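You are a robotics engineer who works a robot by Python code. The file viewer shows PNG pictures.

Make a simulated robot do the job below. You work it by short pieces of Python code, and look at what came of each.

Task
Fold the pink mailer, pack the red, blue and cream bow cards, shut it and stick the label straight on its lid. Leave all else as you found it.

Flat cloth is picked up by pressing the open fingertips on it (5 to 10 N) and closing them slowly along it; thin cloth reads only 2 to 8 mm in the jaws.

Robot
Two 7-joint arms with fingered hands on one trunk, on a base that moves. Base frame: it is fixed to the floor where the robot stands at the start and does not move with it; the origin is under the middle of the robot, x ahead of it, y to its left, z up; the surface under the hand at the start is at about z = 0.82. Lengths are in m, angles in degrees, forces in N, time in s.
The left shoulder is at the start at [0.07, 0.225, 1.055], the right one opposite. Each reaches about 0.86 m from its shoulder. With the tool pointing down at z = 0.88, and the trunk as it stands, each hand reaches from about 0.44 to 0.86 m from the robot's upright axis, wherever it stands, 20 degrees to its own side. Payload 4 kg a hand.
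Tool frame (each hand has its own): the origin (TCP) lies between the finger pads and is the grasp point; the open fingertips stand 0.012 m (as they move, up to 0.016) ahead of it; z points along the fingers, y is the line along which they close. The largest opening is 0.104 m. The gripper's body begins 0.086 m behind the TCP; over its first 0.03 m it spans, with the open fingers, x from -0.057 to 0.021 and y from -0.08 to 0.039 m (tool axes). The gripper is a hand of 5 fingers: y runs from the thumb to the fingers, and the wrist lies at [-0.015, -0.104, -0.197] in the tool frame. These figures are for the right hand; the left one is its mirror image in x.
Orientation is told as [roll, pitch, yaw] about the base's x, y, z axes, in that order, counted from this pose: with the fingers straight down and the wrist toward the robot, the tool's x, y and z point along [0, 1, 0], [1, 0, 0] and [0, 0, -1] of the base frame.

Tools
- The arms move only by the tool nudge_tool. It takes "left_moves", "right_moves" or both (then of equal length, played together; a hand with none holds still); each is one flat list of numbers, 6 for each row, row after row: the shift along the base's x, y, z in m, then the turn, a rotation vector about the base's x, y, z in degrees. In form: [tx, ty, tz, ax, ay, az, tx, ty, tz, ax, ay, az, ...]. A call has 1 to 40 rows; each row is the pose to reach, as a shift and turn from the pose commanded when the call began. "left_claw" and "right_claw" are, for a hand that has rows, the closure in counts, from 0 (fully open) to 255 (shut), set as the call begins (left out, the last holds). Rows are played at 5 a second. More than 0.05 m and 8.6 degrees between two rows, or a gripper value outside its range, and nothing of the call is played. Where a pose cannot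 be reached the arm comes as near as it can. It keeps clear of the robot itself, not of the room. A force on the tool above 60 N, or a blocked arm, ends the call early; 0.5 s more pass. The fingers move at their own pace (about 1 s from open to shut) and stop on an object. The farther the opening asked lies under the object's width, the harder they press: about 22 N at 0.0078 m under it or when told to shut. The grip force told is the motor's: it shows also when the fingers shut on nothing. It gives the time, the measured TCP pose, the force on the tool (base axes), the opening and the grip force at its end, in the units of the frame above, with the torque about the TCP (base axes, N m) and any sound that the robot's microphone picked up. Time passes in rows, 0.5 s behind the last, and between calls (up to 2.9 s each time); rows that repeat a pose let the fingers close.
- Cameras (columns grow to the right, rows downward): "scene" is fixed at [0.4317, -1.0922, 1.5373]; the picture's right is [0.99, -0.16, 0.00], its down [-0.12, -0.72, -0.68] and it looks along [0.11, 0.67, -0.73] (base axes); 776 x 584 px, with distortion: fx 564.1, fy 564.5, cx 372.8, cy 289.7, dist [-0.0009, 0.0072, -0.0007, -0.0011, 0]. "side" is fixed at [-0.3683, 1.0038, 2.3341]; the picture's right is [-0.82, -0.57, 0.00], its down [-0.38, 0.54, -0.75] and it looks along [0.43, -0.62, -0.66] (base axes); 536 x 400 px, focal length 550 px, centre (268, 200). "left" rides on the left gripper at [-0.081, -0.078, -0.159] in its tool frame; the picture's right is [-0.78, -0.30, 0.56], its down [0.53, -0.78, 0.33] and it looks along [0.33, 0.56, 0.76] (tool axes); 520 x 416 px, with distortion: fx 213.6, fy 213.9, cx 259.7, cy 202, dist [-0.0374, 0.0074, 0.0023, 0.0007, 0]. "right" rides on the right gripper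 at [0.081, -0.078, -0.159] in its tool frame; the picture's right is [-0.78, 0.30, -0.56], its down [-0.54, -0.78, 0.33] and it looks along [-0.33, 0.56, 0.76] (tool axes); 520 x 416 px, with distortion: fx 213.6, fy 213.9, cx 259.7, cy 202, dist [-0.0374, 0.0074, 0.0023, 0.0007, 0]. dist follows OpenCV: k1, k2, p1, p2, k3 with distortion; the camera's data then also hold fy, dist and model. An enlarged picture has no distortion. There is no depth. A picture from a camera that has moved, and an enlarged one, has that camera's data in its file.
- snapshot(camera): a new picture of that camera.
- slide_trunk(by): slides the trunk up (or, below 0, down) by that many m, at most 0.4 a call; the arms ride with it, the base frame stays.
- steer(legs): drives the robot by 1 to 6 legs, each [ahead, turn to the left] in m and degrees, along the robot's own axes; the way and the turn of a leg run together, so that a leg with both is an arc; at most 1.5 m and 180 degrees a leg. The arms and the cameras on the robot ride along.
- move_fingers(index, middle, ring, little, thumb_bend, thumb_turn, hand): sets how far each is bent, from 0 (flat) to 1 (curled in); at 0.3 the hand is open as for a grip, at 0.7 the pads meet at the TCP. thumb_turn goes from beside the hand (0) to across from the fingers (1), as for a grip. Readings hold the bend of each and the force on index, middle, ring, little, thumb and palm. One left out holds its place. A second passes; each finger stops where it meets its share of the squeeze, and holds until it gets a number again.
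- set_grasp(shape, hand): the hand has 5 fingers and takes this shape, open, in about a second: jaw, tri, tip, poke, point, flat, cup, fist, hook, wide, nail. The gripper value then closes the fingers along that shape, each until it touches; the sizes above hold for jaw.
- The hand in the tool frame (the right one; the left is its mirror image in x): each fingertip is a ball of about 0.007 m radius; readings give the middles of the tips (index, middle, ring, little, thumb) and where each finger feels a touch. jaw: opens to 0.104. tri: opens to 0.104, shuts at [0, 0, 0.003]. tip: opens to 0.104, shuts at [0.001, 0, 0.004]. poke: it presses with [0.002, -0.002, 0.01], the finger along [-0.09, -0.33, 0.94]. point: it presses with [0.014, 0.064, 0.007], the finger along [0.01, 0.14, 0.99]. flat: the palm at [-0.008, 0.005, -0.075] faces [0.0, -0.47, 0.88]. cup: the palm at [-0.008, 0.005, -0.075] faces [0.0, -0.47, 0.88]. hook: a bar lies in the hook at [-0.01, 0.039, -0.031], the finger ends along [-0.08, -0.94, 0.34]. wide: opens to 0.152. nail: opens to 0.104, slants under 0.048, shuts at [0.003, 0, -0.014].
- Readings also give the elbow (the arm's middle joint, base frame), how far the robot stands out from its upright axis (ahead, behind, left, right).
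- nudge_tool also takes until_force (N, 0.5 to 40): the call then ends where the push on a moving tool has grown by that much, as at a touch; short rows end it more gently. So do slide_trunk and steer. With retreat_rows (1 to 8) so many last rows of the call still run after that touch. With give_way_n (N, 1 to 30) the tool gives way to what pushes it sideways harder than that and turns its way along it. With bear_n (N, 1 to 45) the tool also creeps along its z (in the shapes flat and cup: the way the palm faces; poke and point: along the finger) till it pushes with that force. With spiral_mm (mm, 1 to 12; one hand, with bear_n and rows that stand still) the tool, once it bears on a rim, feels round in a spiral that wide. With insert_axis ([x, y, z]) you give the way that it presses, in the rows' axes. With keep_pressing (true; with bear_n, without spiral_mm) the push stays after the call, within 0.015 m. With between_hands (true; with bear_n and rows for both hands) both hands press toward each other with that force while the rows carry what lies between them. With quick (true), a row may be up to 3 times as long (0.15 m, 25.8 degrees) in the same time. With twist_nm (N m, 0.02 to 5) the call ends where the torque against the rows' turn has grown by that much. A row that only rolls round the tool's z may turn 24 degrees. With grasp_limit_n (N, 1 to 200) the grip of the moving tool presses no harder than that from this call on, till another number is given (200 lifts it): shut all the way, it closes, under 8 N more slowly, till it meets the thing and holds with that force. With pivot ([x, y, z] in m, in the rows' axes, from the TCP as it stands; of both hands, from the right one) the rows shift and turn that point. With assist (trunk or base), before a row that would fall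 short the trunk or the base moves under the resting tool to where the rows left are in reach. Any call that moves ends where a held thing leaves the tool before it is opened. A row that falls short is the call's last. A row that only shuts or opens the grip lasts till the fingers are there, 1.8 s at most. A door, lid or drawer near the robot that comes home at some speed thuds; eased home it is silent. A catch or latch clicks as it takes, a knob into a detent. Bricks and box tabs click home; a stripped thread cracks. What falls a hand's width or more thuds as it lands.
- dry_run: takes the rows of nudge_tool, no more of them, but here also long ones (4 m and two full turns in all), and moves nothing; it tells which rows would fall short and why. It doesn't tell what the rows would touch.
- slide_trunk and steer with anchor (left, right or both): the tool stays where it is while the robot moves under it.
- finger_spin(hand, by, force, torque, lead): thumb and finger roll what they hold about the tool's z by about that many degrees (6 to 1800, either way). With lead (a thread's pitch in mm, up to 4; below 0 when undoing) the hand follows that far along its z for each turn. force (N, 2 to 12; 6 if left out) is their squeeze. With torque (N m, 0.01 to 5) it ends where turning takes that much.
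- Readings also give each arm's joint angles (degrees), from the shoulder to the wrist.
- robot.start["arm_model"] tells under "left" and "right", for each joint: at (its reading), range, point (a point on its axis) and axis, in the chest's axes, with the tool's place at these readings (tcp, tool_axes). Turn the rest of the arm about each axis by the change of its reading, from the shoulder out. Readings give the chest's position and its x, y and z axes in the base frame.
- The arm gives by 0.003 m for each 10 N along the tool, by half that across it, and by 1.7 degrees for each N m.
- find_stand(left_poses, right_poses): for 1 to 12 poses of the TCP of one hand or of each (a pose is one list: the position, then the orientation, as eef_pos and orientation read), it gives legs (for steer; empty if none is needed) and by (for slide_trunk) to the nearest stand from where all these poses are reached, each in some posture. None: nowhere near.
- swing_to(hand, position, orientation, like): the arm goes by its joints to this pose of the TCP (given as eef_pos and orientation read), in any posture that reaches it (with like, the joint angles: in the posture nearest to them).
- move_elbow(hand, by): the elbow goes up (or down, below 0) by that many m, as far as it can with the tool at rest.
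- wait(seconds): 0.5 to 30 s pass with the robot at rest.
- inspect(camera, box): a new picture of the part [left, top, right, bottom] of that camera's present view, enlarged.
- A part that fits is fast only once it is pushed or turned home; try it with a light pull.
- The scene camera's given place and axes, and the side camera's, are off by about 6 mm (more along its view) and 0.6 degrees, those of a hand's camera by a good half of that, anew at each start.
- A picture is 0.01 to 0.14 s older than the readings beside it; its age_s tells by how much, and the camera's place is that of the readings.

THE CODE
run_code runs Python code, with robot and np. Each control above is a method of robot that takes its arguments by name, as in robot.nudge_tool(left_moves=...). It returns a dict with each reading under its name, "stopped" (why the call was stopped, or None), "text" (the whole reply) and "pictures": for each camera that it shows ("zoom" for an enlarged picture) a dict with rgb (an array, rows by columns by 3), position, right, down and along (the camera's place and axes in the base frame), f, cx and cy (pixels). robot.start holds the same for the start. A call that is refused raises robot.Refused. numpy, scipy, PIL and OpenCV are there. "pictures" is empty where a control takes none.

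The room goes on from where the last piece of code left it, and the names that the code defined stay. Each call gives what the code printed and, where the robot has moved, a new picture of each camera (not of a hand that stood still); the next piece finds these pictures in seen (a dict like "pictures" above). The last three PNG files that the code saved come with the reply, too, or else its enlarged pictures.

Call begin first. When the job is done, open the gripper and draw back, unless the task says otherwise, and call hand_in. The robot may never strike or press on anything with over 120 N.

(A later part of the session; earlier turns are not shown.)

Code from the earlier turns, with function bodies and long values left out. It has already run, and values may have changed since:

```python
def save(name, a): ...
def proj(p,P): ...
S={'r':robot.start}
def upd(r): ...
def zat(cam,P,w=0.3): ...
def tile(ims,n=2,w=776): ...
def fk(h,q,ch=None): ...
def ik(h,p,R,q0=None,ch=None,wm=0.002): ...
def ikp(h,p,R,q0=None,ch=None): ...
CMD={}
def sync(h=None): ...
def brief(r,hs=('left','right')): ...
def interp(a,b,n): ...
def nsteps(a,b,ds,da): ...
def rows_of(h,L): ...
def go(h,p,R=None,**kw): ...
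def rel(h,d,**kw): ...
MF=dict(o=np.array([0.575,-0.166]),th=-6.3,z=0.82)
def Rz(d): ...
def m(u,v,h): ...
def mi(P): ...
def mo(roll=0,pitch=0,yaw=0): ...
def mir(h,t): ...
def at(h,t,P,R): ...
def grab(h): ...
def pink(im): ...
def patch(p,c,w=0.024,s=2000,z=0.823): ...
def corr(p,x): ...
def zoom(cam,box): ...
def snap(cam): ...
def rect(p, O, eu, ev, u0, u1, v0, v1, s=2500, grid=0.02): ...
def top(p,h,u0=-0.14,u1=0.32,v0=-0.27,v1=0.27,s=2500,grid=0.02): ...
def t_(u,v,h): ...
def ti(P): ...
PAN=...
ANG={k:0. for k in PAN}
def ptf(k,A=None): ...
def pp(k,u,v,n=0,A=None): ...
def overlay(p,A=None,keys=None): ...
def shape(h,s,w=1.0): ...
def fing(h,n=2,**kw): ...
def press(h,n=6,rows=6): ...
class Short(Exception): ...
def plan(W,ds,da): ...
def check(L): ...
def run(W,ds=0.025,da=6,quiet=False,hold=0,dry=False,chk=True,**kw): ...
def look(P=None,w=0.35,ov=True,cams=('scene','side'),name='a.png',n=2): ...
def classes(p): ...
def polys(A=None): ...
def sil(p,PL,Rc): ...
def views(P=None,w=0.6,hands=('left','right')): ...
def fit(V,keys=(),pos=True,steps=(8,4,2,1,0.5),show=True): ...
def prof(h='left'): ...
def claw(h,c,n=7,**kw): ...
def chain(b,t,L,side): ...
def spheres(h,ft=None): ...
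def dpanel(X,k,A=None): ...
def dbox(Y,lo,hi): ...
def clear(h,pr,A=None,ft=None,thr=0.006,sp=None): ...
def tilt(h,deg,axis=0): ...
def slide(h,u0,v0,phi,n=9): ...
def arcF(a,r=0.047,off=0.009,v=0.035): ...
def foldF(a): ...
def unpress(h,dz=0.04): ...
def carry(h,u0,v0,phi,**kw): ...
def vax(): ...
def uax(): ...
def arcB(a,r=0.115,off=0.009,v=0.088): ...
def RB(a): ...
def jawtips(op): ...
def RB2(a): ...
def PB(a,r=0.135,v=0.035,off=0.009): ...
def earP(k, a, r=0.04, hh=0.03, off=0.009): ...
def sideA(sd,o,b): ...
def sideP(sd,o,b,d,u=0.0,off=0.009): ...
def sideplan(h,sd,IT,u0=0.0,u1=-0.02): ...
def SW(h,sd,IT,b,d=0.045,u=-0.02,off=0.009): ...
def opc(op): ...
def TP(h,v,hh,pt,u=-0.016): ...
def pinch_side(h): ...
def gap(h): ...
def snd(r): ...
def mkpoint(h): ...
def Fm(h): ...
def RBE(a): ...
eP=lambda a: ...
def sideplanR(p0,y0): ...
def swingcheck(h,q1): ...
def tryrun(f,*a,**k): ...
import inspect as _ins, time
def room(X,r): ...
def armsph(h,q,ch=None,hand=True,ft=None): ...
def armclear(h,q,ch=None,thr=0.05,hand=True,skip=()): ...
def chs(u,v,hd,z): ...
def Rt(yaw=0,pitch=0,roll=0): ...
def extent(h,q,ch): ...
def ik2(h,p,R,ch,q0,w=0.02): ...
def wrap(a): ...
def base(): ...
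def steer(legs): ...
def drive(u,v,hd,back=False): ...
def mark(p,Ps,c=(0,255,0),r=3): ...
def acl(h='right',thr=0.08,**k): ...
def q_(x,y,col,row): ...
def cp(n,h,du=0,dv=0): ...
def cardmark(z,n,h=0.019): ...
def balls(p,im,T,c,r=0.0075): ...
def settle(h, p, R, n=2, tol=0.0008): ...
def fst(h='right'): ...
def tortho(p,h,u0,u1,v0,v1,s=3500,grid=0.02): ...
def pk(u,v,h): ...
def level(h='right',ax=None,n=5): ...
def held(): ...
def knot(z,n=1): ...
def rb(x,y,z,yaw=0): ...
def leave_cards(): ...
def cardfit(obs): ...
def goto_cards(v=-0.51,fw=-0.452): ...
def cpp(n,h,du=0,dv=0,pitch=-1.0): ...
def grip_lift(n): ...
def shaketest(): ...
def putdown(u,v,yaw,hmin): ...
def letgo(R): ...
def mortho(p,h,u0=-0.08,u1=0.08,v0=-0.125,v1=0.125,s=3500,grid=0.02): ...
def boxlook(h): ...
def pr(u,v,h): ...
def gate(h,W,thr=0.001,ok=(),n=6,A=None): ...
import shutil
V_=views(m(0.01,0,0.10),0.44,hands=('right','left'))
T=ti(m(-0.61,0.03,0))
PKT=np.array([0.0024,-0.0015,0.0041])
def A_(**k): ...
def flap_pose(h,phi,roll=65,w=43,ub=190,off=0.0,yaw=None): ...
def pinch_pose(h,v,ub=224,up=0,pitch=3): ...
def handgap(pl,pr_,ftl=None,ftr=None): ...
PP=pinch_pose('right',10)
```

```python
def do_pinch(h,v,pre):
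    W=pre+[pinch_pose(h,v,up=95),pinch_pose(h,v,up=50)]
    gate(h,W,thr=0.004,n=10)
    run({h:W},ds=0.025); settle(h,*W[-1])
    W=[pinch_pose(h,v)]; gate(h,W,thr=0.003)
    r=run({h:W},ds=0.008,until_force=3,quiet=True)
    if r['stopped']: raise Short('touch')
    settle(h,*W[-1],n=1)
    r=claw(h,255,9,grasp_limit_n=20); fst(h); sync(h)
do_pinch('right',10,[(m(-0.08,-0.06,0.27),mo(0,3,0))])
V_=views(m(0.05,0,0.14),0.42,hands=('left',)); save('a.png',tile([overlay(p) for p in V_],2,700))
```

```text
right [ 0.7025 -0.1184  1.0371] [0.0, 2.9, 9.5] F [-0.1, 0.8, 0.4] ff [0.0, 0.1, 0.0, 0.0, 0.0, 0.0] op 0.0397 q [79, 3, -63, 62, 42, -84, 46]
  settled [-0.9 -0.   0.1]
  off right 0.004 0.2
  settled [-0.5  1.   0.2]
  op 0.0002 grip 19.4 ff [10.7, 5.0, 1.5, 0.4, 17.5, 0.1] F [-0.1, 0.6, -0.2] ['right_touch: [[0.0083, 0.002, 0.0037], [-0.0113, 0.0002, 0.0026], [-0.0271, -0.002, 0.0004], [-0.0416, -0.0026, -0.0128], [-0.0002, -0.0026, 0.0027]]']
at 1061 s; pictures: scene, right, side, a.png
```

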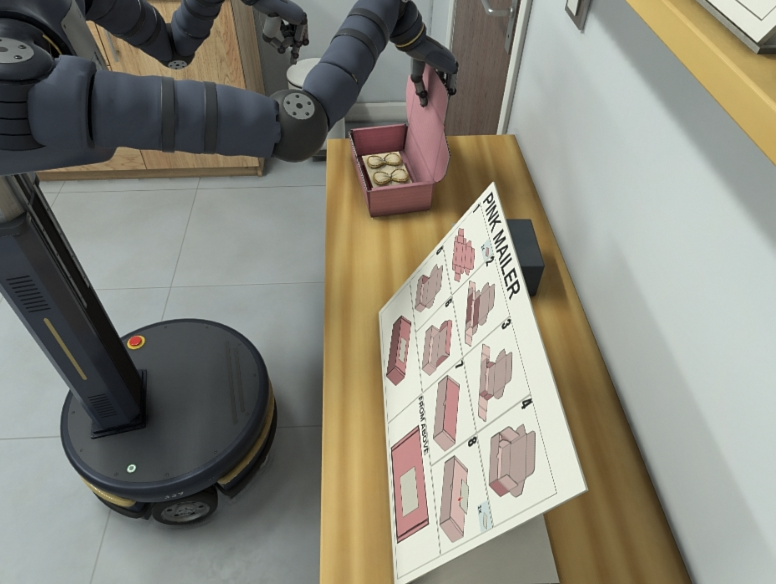

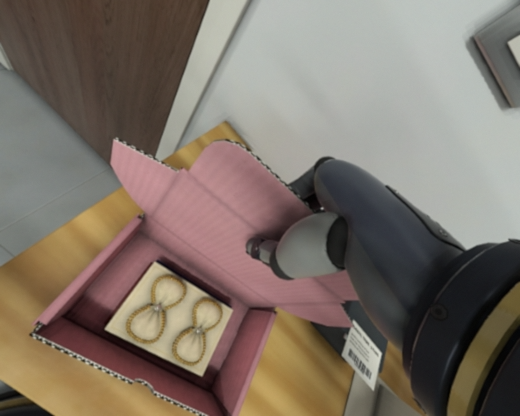

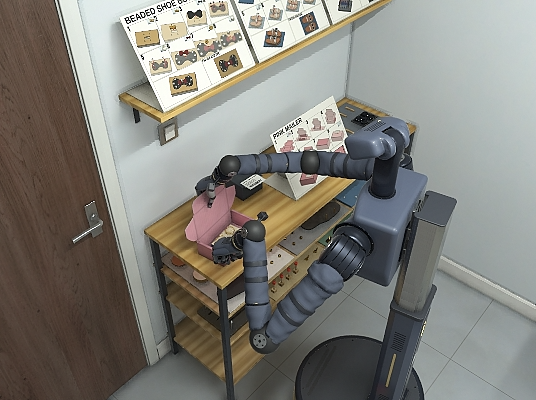

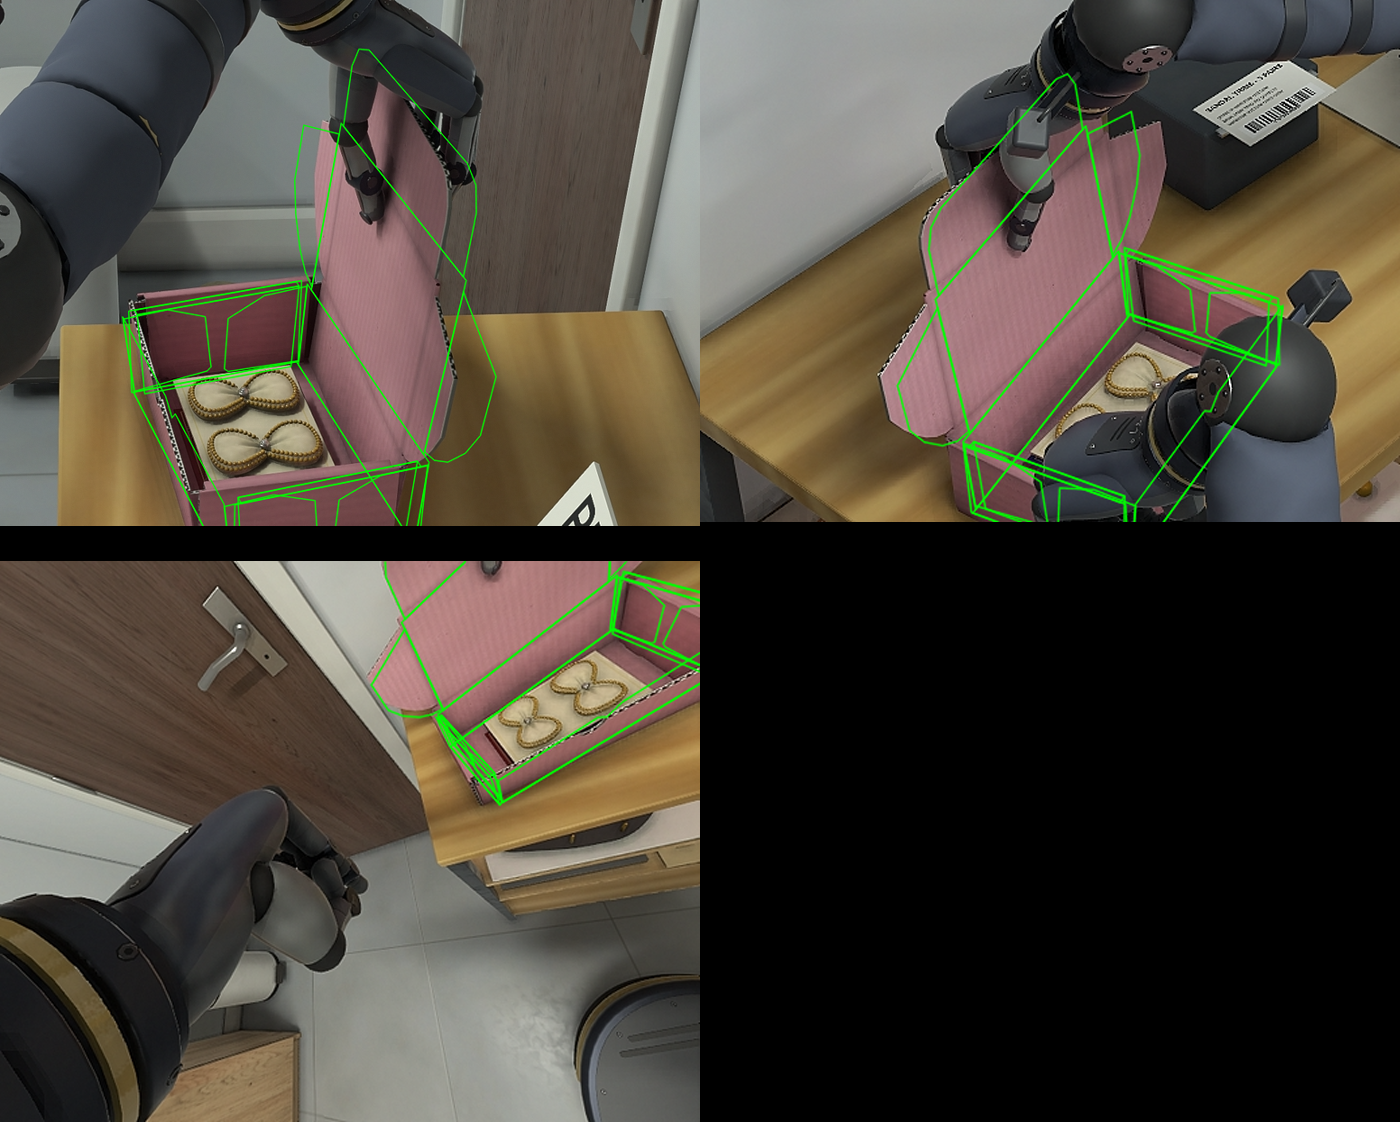

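```python
r=upd(robot.nudge_tool(right_moves=[0.]*6*8,bear_n=9,keep_pressing=True)); sync('right'); brief(r,['right'])
MF['th']-=7; MF['o']=m(-0.004,0.004,0)[:2]
V_=views(m(0.03,0,0.11),0.44,hands=('left','right'))
fit(V_,keys=('lid',),pos=True,steps=(4,2,1,0.5))
```

```text
right [ 0.693  -0.1183  0.9876] [-0.1, 3.0, 9.3] F [0.79, -0.19, 7.76] ff [11.6, 6.8, 1.0, 0.8, 20.1, 0.0] op 0.0002 q [74, 4, -65, 64, 39, -81, 49]
pose [ 0.6178 -0.1331] 1.4 table uv [0.0421 0.0401] {'F': 84, 'B': 86, 'lid': -2, 'tuck': 2, 'eFL': 90, 'eBL': 92, 'oL': 90, 'sL': 90, 'iL': 90, 'eFR': 90, 'eBR': 90, 'oR': 90, 'sR': 90, 'iR': 90}
at 1063 s; pictures: scene, side, a.png
```

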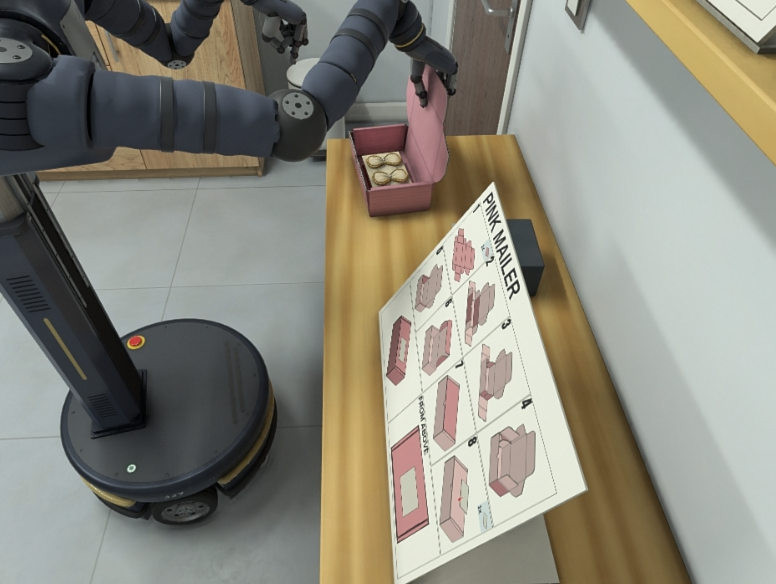

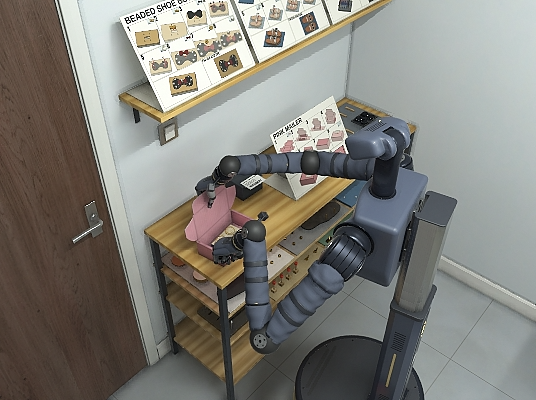

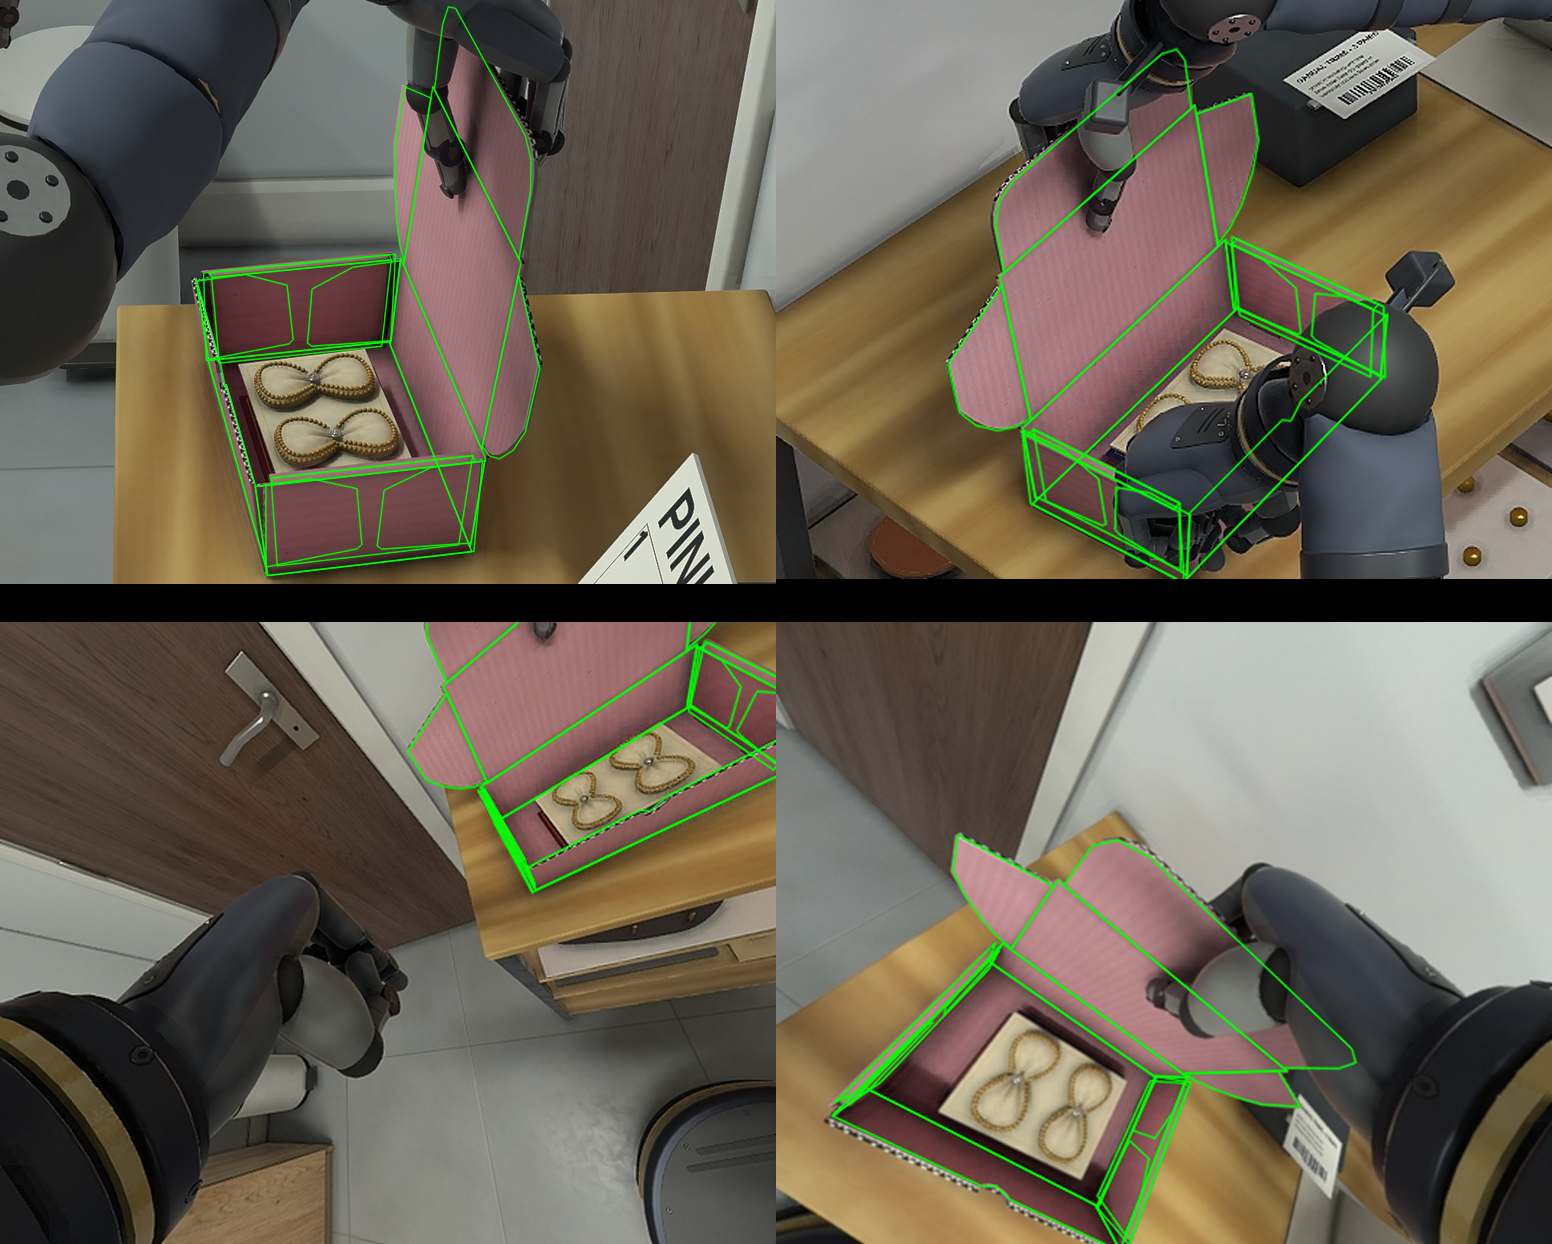

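```python
q0=flap_pose('left',0,off=14)
W=[(m(-0.05,0.235,0.16),mo(-40,0,-10)),(q0[0]+vax()*0.06,q0[1]),q0]
gate('left',W,thr=0.005,n=10)
run({'left':W},ds=0.025,da=8); settle('left',*q0)
def sweep(h,phis,**k):
    return run({h:[flap_pose(h,p,**k) for p in phis]},ds=0.006,da=4,quiet=True)
for seg in ((0,10,20,30),(40,50,60)):
    r=sweep('left',seg); print(seg[-1],r['left_wrist_force'],r['left_finger forces'],r['right_wrist_force'],r['right_finger forces'])
ANG['dL']=60
V_=views(m(0.03,0.03,0.11),0.40,hands=('left','right')); save('a.png',tile([overlay(p) for p in V_],2,700))
```

```text
left [0.7073 0.0157 0.9494] [-64.9, -0.1, -8.7] F [0.0, -1.0, 0.1] ff [0.0, 0.1, 0.1, 0.1, 0.0, 0.1] op 0.0 q [54, 13, 0, 36, 78, -76, -10]
  settled [ 1.1 -0.9 -0.3]
30 [2.8, -0.1, -1.1] [2.3, 0.0, 0.0, 0.0, 0.1, 0.0] [0.1, -1.0, 8.8] [10.8, 6.5, 0.5, 1.4, 20.7, 0.1]
60 [2.4, 1.1, -1.2] [2.1, 0.0, 0.0, 0.0, 0.1, 0.0] [-0.7, -1.0, 7.8] [9.3, 5.6, 1.0, 2.8, 20.4, 0.0]
at 1073 s; pictures: scene, left, side, a.png
```

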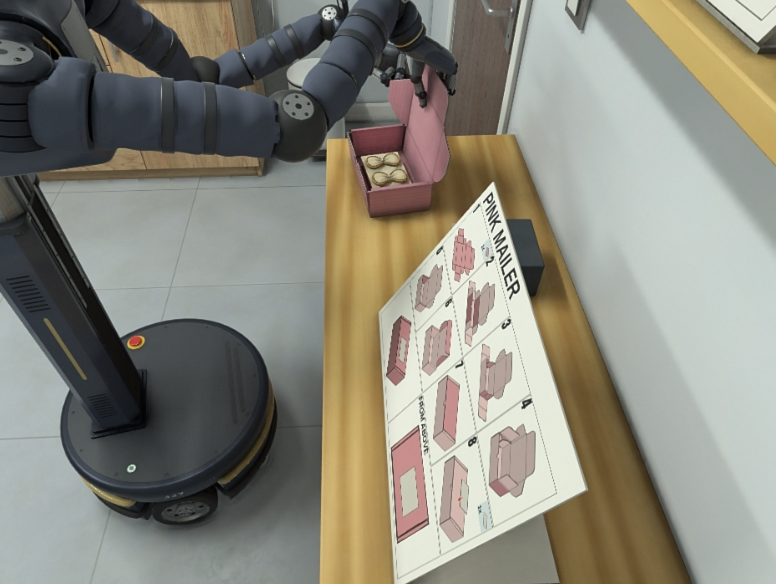

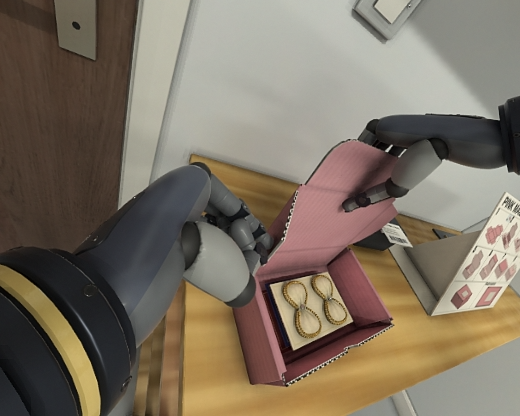

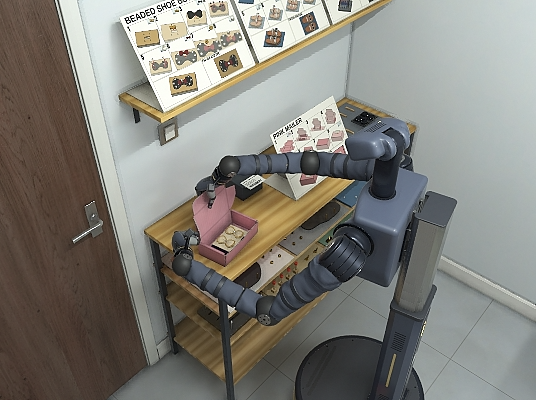

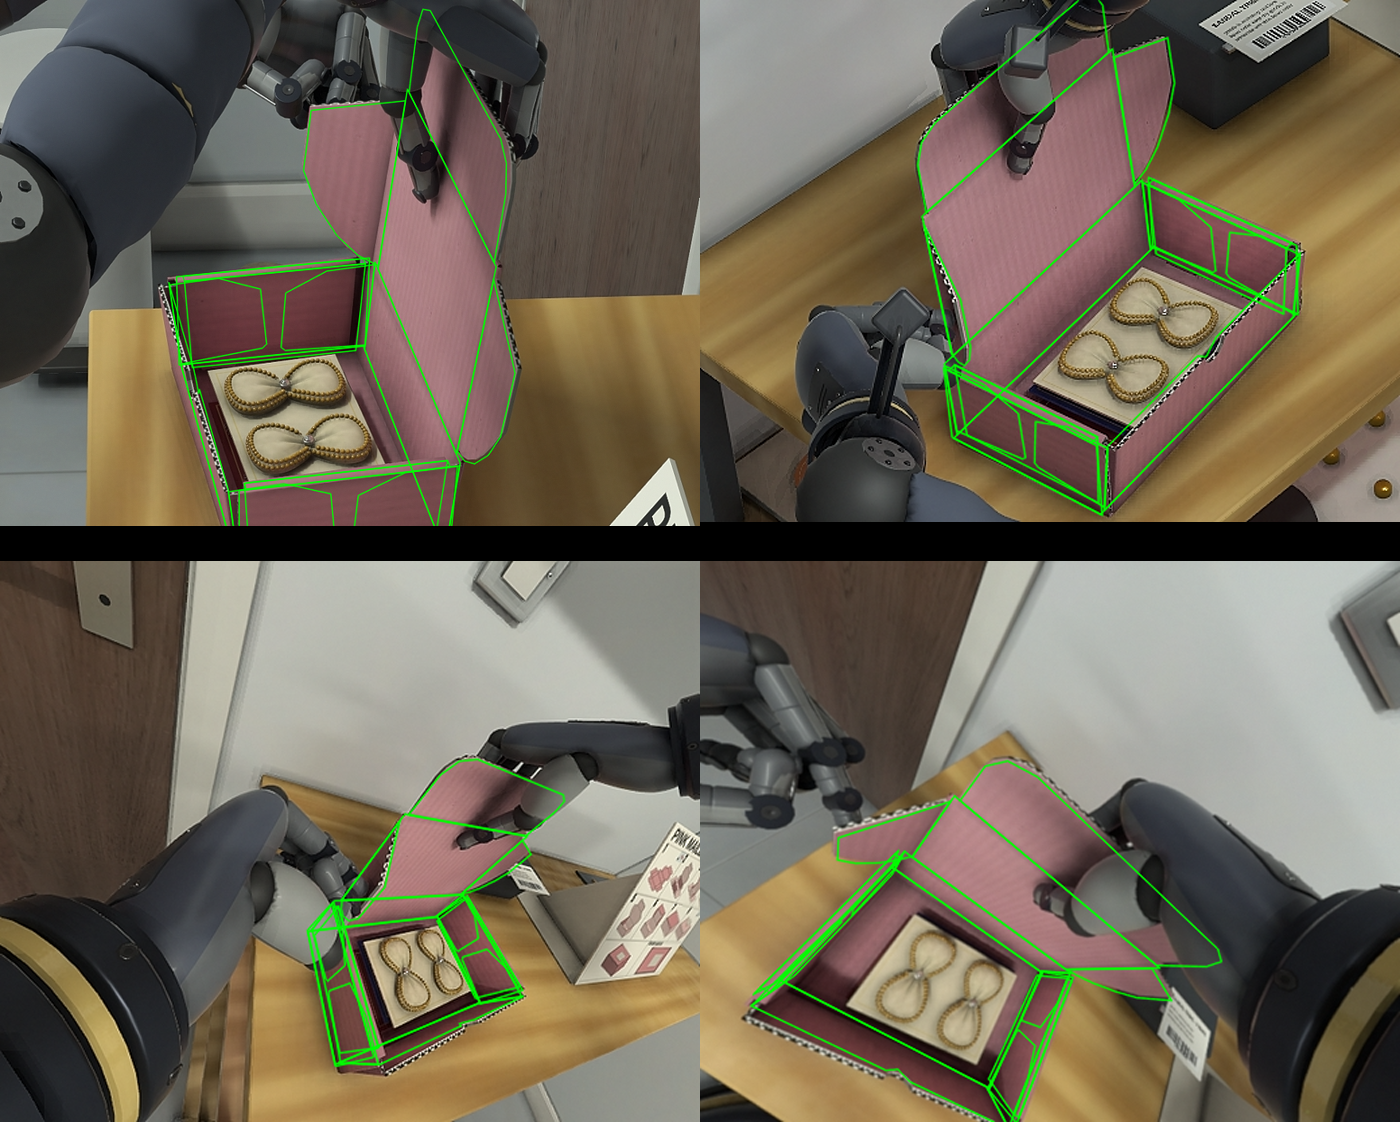

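```python
fit(V_,keys=(),pos=True,steps=(2,1,0.5),show=False)
for seg in ((70,80,90),(100,110,117,124)):
    r=sweep('left',seg); print(seg[-1],r['left_wrist_force'],r['left_finger forces'],r['right_wrist_force'],r['right_finger forces'])
ANG['dL']=124; Za=zat('right',pp('dL',200,125),0.2); ia=overlay(Za)
r=sweep('left',(110,95,80,68)); print(r['left_finger forces'])
ANG['dL']=85; Zb=zat('right',pp('dL',200,125),0.2); Zc=zat('side',pp('dL',190,125),0.25); Zd=zat('left',pp('dL',190,125),0.2)
save('a.png',tile([ia,overlay(Zb),overlay(Zc),overlay(Zd)],2,780))
```

```text
pose [ 0.6168 -0.1331] 2.8 table uv [0.0412 0.04  ] {'F': 84, 'B': 86, 'lid': -2, 'tuck': 2, 'eFL': 90, 'eBL': 92, 'dL': 60, 'oL': 90, 'sL': 90, 'iL': 90, 'eFR': 90, 'eBR': 90, 'oR': 90, 'sR': 90, 'iR': 90}
90 [0.4, 0.6, -0.3] [1.5, 0.0, 0.0, 0.0, 0.1, 0.0] [0.0, -0.3, 7.9] [9.4, 6.0, 0.9, 2.9, 20.2, 0.0]
124 [0.3, 2.7, -0.3] [1.6, 0.0, 0.0, 0.0, 0.0, 0.1] [1.0, 0.0, 10.1] [9.7, 5.7, 1.1, 3.6, 20.7, 0.0]
[0.1, 0.0, 0.1, 0.0, 0.1, 0.1]
at 1078 s; pictures: scene, left, side, a.png
```

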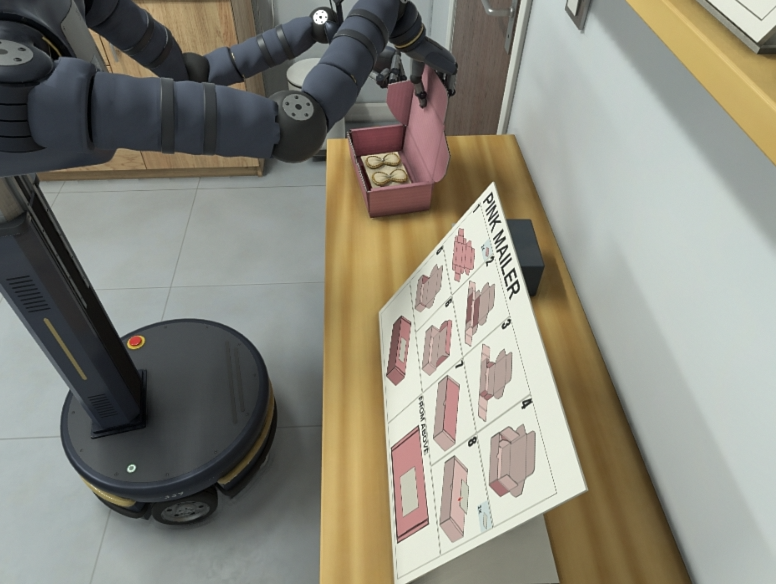

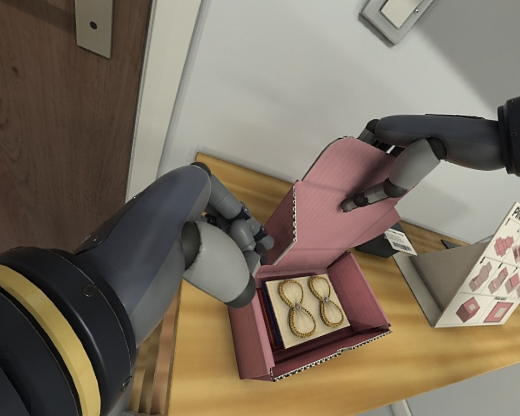

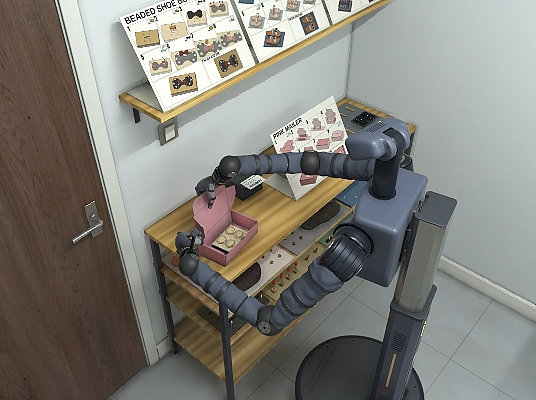

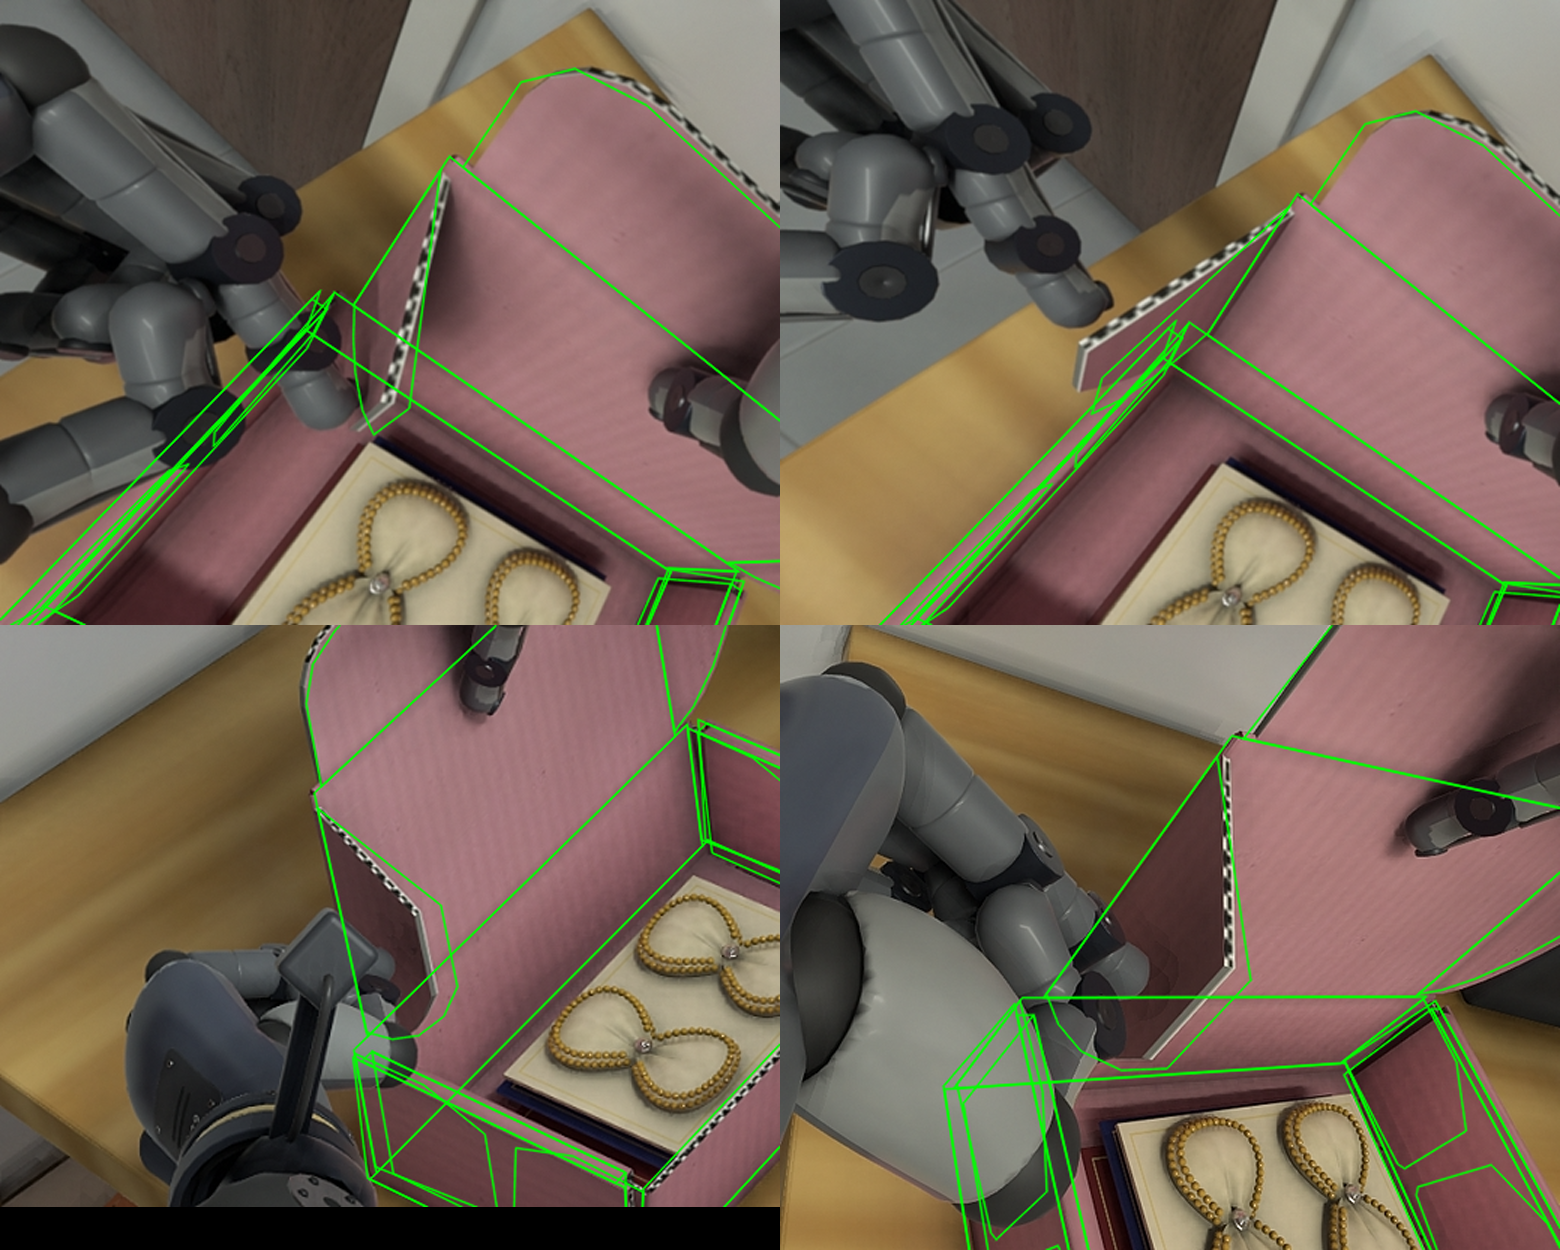

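```python
def angfit(k,ub,vb,obs,lo=30,hi=150):
    a=np.arange(lo,hi,0.5); e=[sum(np.linalg.norm(proj(p,pp(k,ub,vb,0,A_(**{k:x})))[0]-uv)**2 for p,uv in obs) for x in a]
    i=int(np.argmin(e)); print(k,a[i],'res px',round(e[i]**.5,1)); return a[i]
angfit('dL',210,151.5,[(Za,q_(391,400,0,0))])
angfit('dL',210,151.5,[(Zb,q_(1081,345,1,0))]); angfit('dL',210,151.5,[(Zd,q_(1229,966,1,1))]); angfit('dL',210,151.5,[(Zc,((418+.5)*536/780,(914-624)*536/780))])
```

```text
dL 119.5 res px 5.2
dL 76.5 res px 7.1
dL 78.0 res px 6.3
dL 75.5 res px 2.9
at 1078 s; pictures: none, as the robot has not moved
```

```python
print(clear('left',flap_pose('left',138),A=A_(dL=134),thr=0.008))
r=sweep('left',(80,95,110,120,130,138)); print(r['left_wrist_force'],r['left_finger forces'])
ANG['dL']=134; Za=zat('right',pp('dL',200,125),0.2); ia=overlay(Za)
r=sweep('left',(125,110,95,80)); print(r['left_finger forces'])
ANG['dL']=90; Zb=zat('right',pp('dL',200,125),0.2); Zc=zat('side',pp('dL',190,125),0.25); Zd=zat('left',pp('dL',190,125),0.2)
save('a.png',tile([ia,overlay(Zb),overlay(Zc),overlay(Zd)],2,780))
```

```text
{'dL': ('ind2', -1.8)}
[-1.2, 1.4, 0.0] [2.2, 0.0, 0.0, 0.0, 0.1, 0.0]
[0.1, 0.0, 0.1, 0.1, 0.0, 0.0]
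at 1083 s; pictures: scene, left, side, a.png
```

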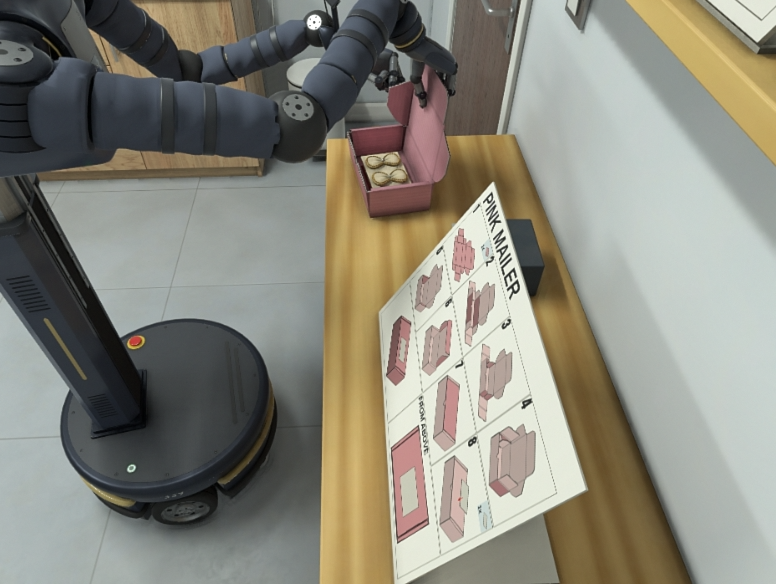

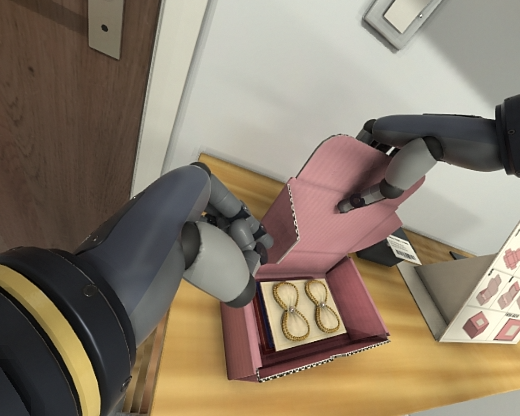

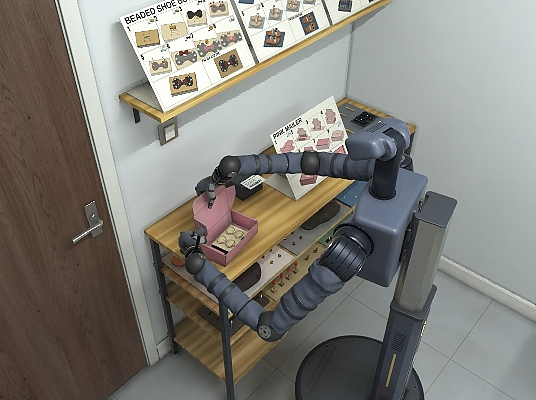

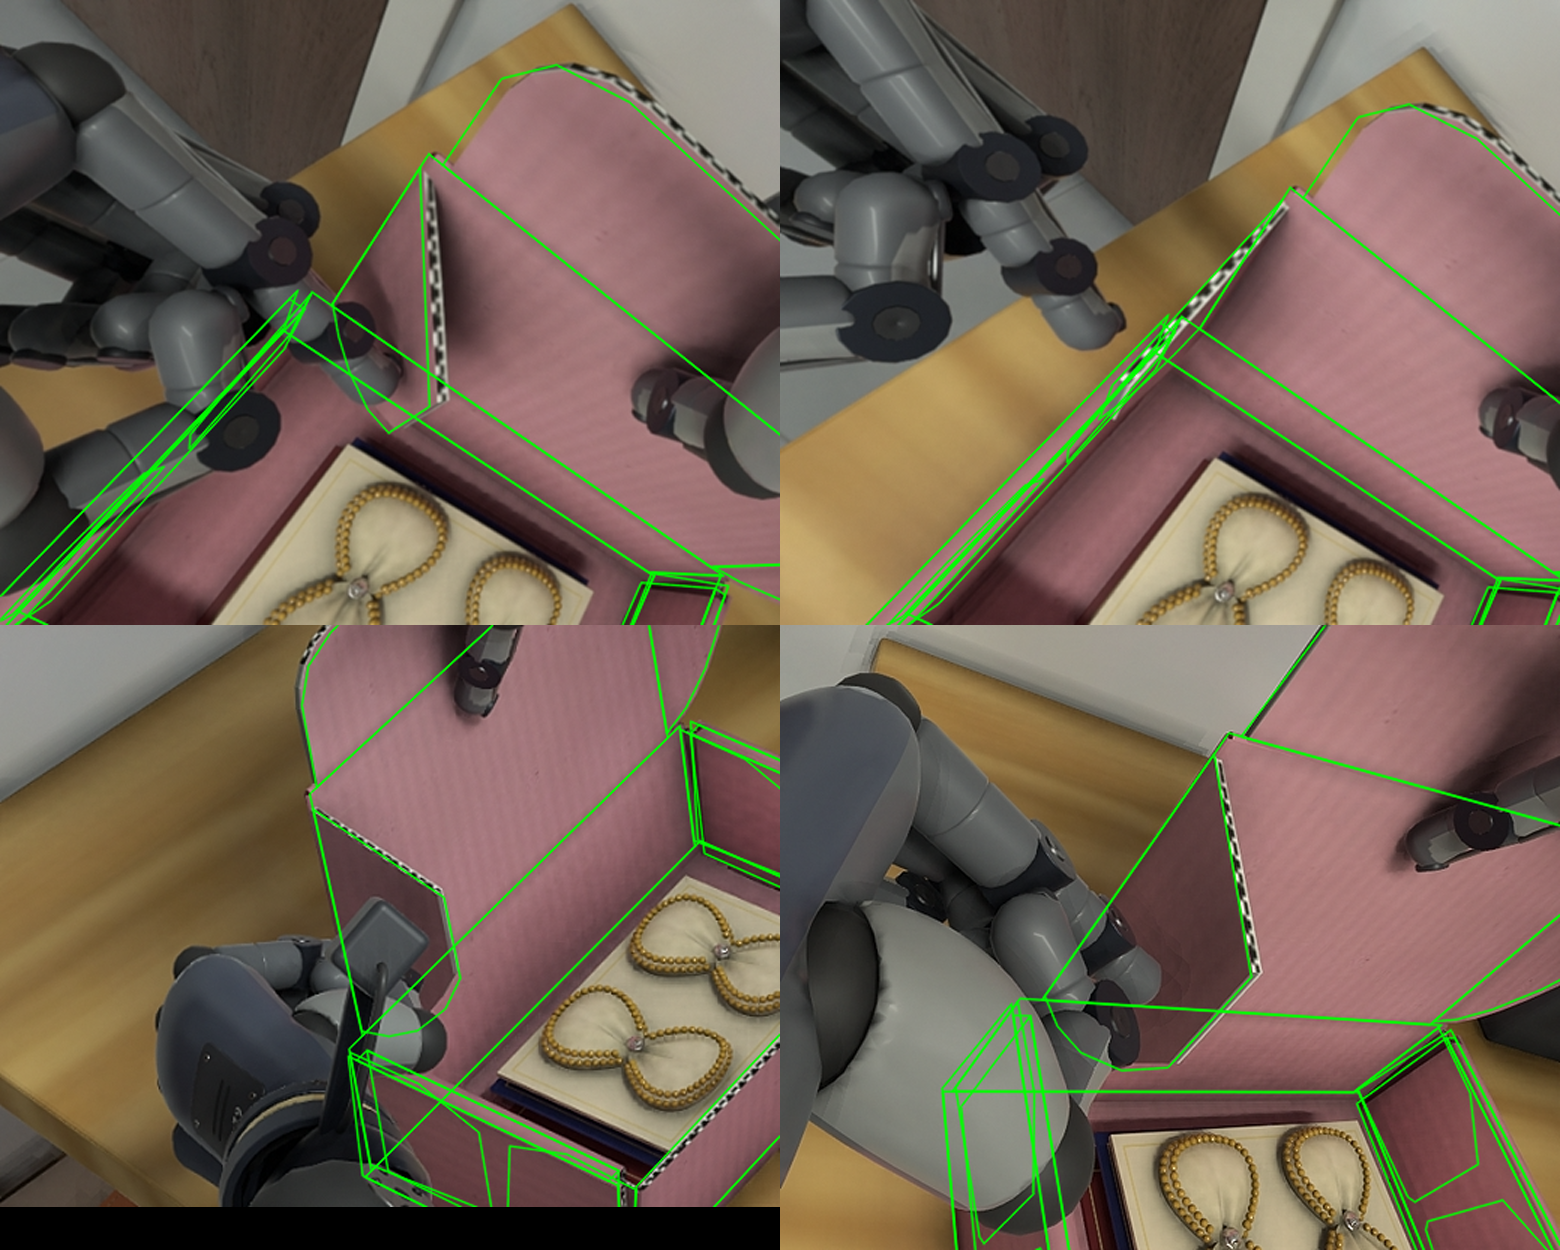

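```python
ANG['dL']=91
p,R=CMD['left']; run({'left':[(p+vax()*0.05+[0,0,0.01],R),(m(-0.06,0.24,0.20),mo(-30,0,-5))]},ds=0.025,da=8,quiet=True)
def undo_pinch(h,away):
    sync(h); p,R=CMD[h]
    r=upd(robot.nudge_tool(**{h+'_moves':[0,0,0.002,0,0,0]*3})); 
    r=claw(h,opc(0.035),8); fst(h); sync(h); p,R=CMD[h]
    z=-R[:,2]+0.06*uax()
    tryrun(run,{h:[(p+z*0.05,R),(p+z*0.10,R)]+away},ds=0.02)
undo_pinch('right',[(m(-0.04,-0.10,0.28),mo()),(m(-0.10,-0.19,0.22),mo(20,0,0))])
shape('left','jaw',0); shape('right','poke',0.5); claw('left',opc(0.04),8,grasp_limit_n=200)
V_=views(m(0.03,0,0.11),0.44,hands=('left','right'))
fit(V_,keys=('lid','tuck','dR'),pos=True,steps=(2,1,0.5))
def pinch_pose(h,v,ub=224,up=0,pitch=3,yaw=None):
    P=pp('lid',ub+up,v,0); y=(7 if h=='right' else -7) if yaw is None else yaw
    return at(h,[0,0,0.0035],P,mo(0,pitch,y))
PP=pinch_pose('left',-10); ikp('left',*PP)
for phi in (0,30,60,90,110,138):
    q=flap_pose('right',phi,roll=55); qq=ikp('right',*q); print(phi,(mi(q[0])*1000).round(),clear('right',q,A=A_(dR=phi),thr=0.008),handgap(PP,q,jawtips(0.002),None),armclear('right',qq,thr=0.06))
```

```text
op 0.0346 grip 0.0 ff [0.0, 0.0, 0.1, 0.0, 0.1, 0.0] F [0.4, -0.4, -0.5] []
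  off right 0.0043 0.4
  right [ 0.5273 -0.3291  1.0361] [19.9, 0.2, 2.5] F [0.7, 0.5, 0.2] ff [0.0, 0.0, 0.0, 0.1, 0.1, 0.1] op 0.0346 q [56, 58, -48, 129, 57, -78, 70]
pose [ 0.6168 -0.1321] 0.4 table uv [0.041 0.041] {'F': 84, 'B': 86, 'lid': -2, 'tuck': -3, 'eFL': 90, 'eBL': 92, 'dL': 91, 'oL': 90, 'sL': 90, 'iL': 90, 'eFR': 90, 'eBR': 90, 'oR': 90, 'sR': 90, 'iR': 90}
left q [ 78.  12. -72.  70.  50. -75.  44.] err 0.0000 0.0 margin 35 elbow [0.39 0.11 1.14] wrist [ 0.6  -0.12  1.19]
right q [ 45.  33. -35.  73.  88. -49.  20.] err 0.0000 0.0 margin 56 elbow [ 0.34 -0.57  1.02] wrist [ 0.63 -0.46  1.05]
0 [  81. -144.  132.] {'dR': ('ind2', 0.4), 'BOARD': ('wrist', -17.2)} ('ind2', 'ind2', 113) {'DISP': ('lit0', 41), 'BOARD': ('fore', -5)}
right q [ 40.  38. -37.  85.  80. -43.  34.] err 0.0000 0.0 margin 59 elbow [ 0.32 -0.6   1.01] wrist [ 0.59 -0.45  1.05]
30 [  58. -142.  134.] {'dR': ('ind2', 0.8), 'BOARD': ('wrist', -13.3)} ('ind2', 'ind2', 113) {'DISP': ('lit0', 42), 'BOARD': ('fore', 26)}
right q [ 40.  42. -43.  94.  68. -37.  53.] err 0.0000 0.0 margin 50 elbow [ 0.3  -0.62  1.02] wrist [ 0.55 -0.43  1.06]
60 [  39. -130.  136.] {'dR': ('ind2', 0.8), 'BOARD': ('wrist', 3.5)} ('cam', 'cam', 103) {'DISP': ('lit0', 48)}
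right q [ 36.  39. -42. 102.  43. -41.  78.] err 0.0000 0.0 margin 42 elbow [ 0.3 -0.6  1. ] wrist [ 0.52 -0.4   1.06]
90 [  28. -110.  137.] {'dR': ('ind2', 0.6)} ('cam', 'cam', 81) {}
right q [ 33.  34. -39. 105.  30. -47.  87.] err 0.0000 0.0 margin 39 elbow [ 0.29 -0.58  0.98] wrist [ 0.5  -0.37  1.06]
110 [ 27. -95. 137.] {'dR': ('ind2', 0.4)} ('cam', 'cam', 66) {}
right q [ 32.  28. -39. 105.  18. -52.  94.] err 0.0000 0.0 margin 39 elbow [ 0.3  -0.55  0.96] wrist [ 0.5  -0.33  1.06]
138 [ 35. -75. 136.] {'dR': ('ind2', -0.1)} ('cam', 'cam', 46) {}
at 1102 s; pictures: scene, right, left, side, a.png
```

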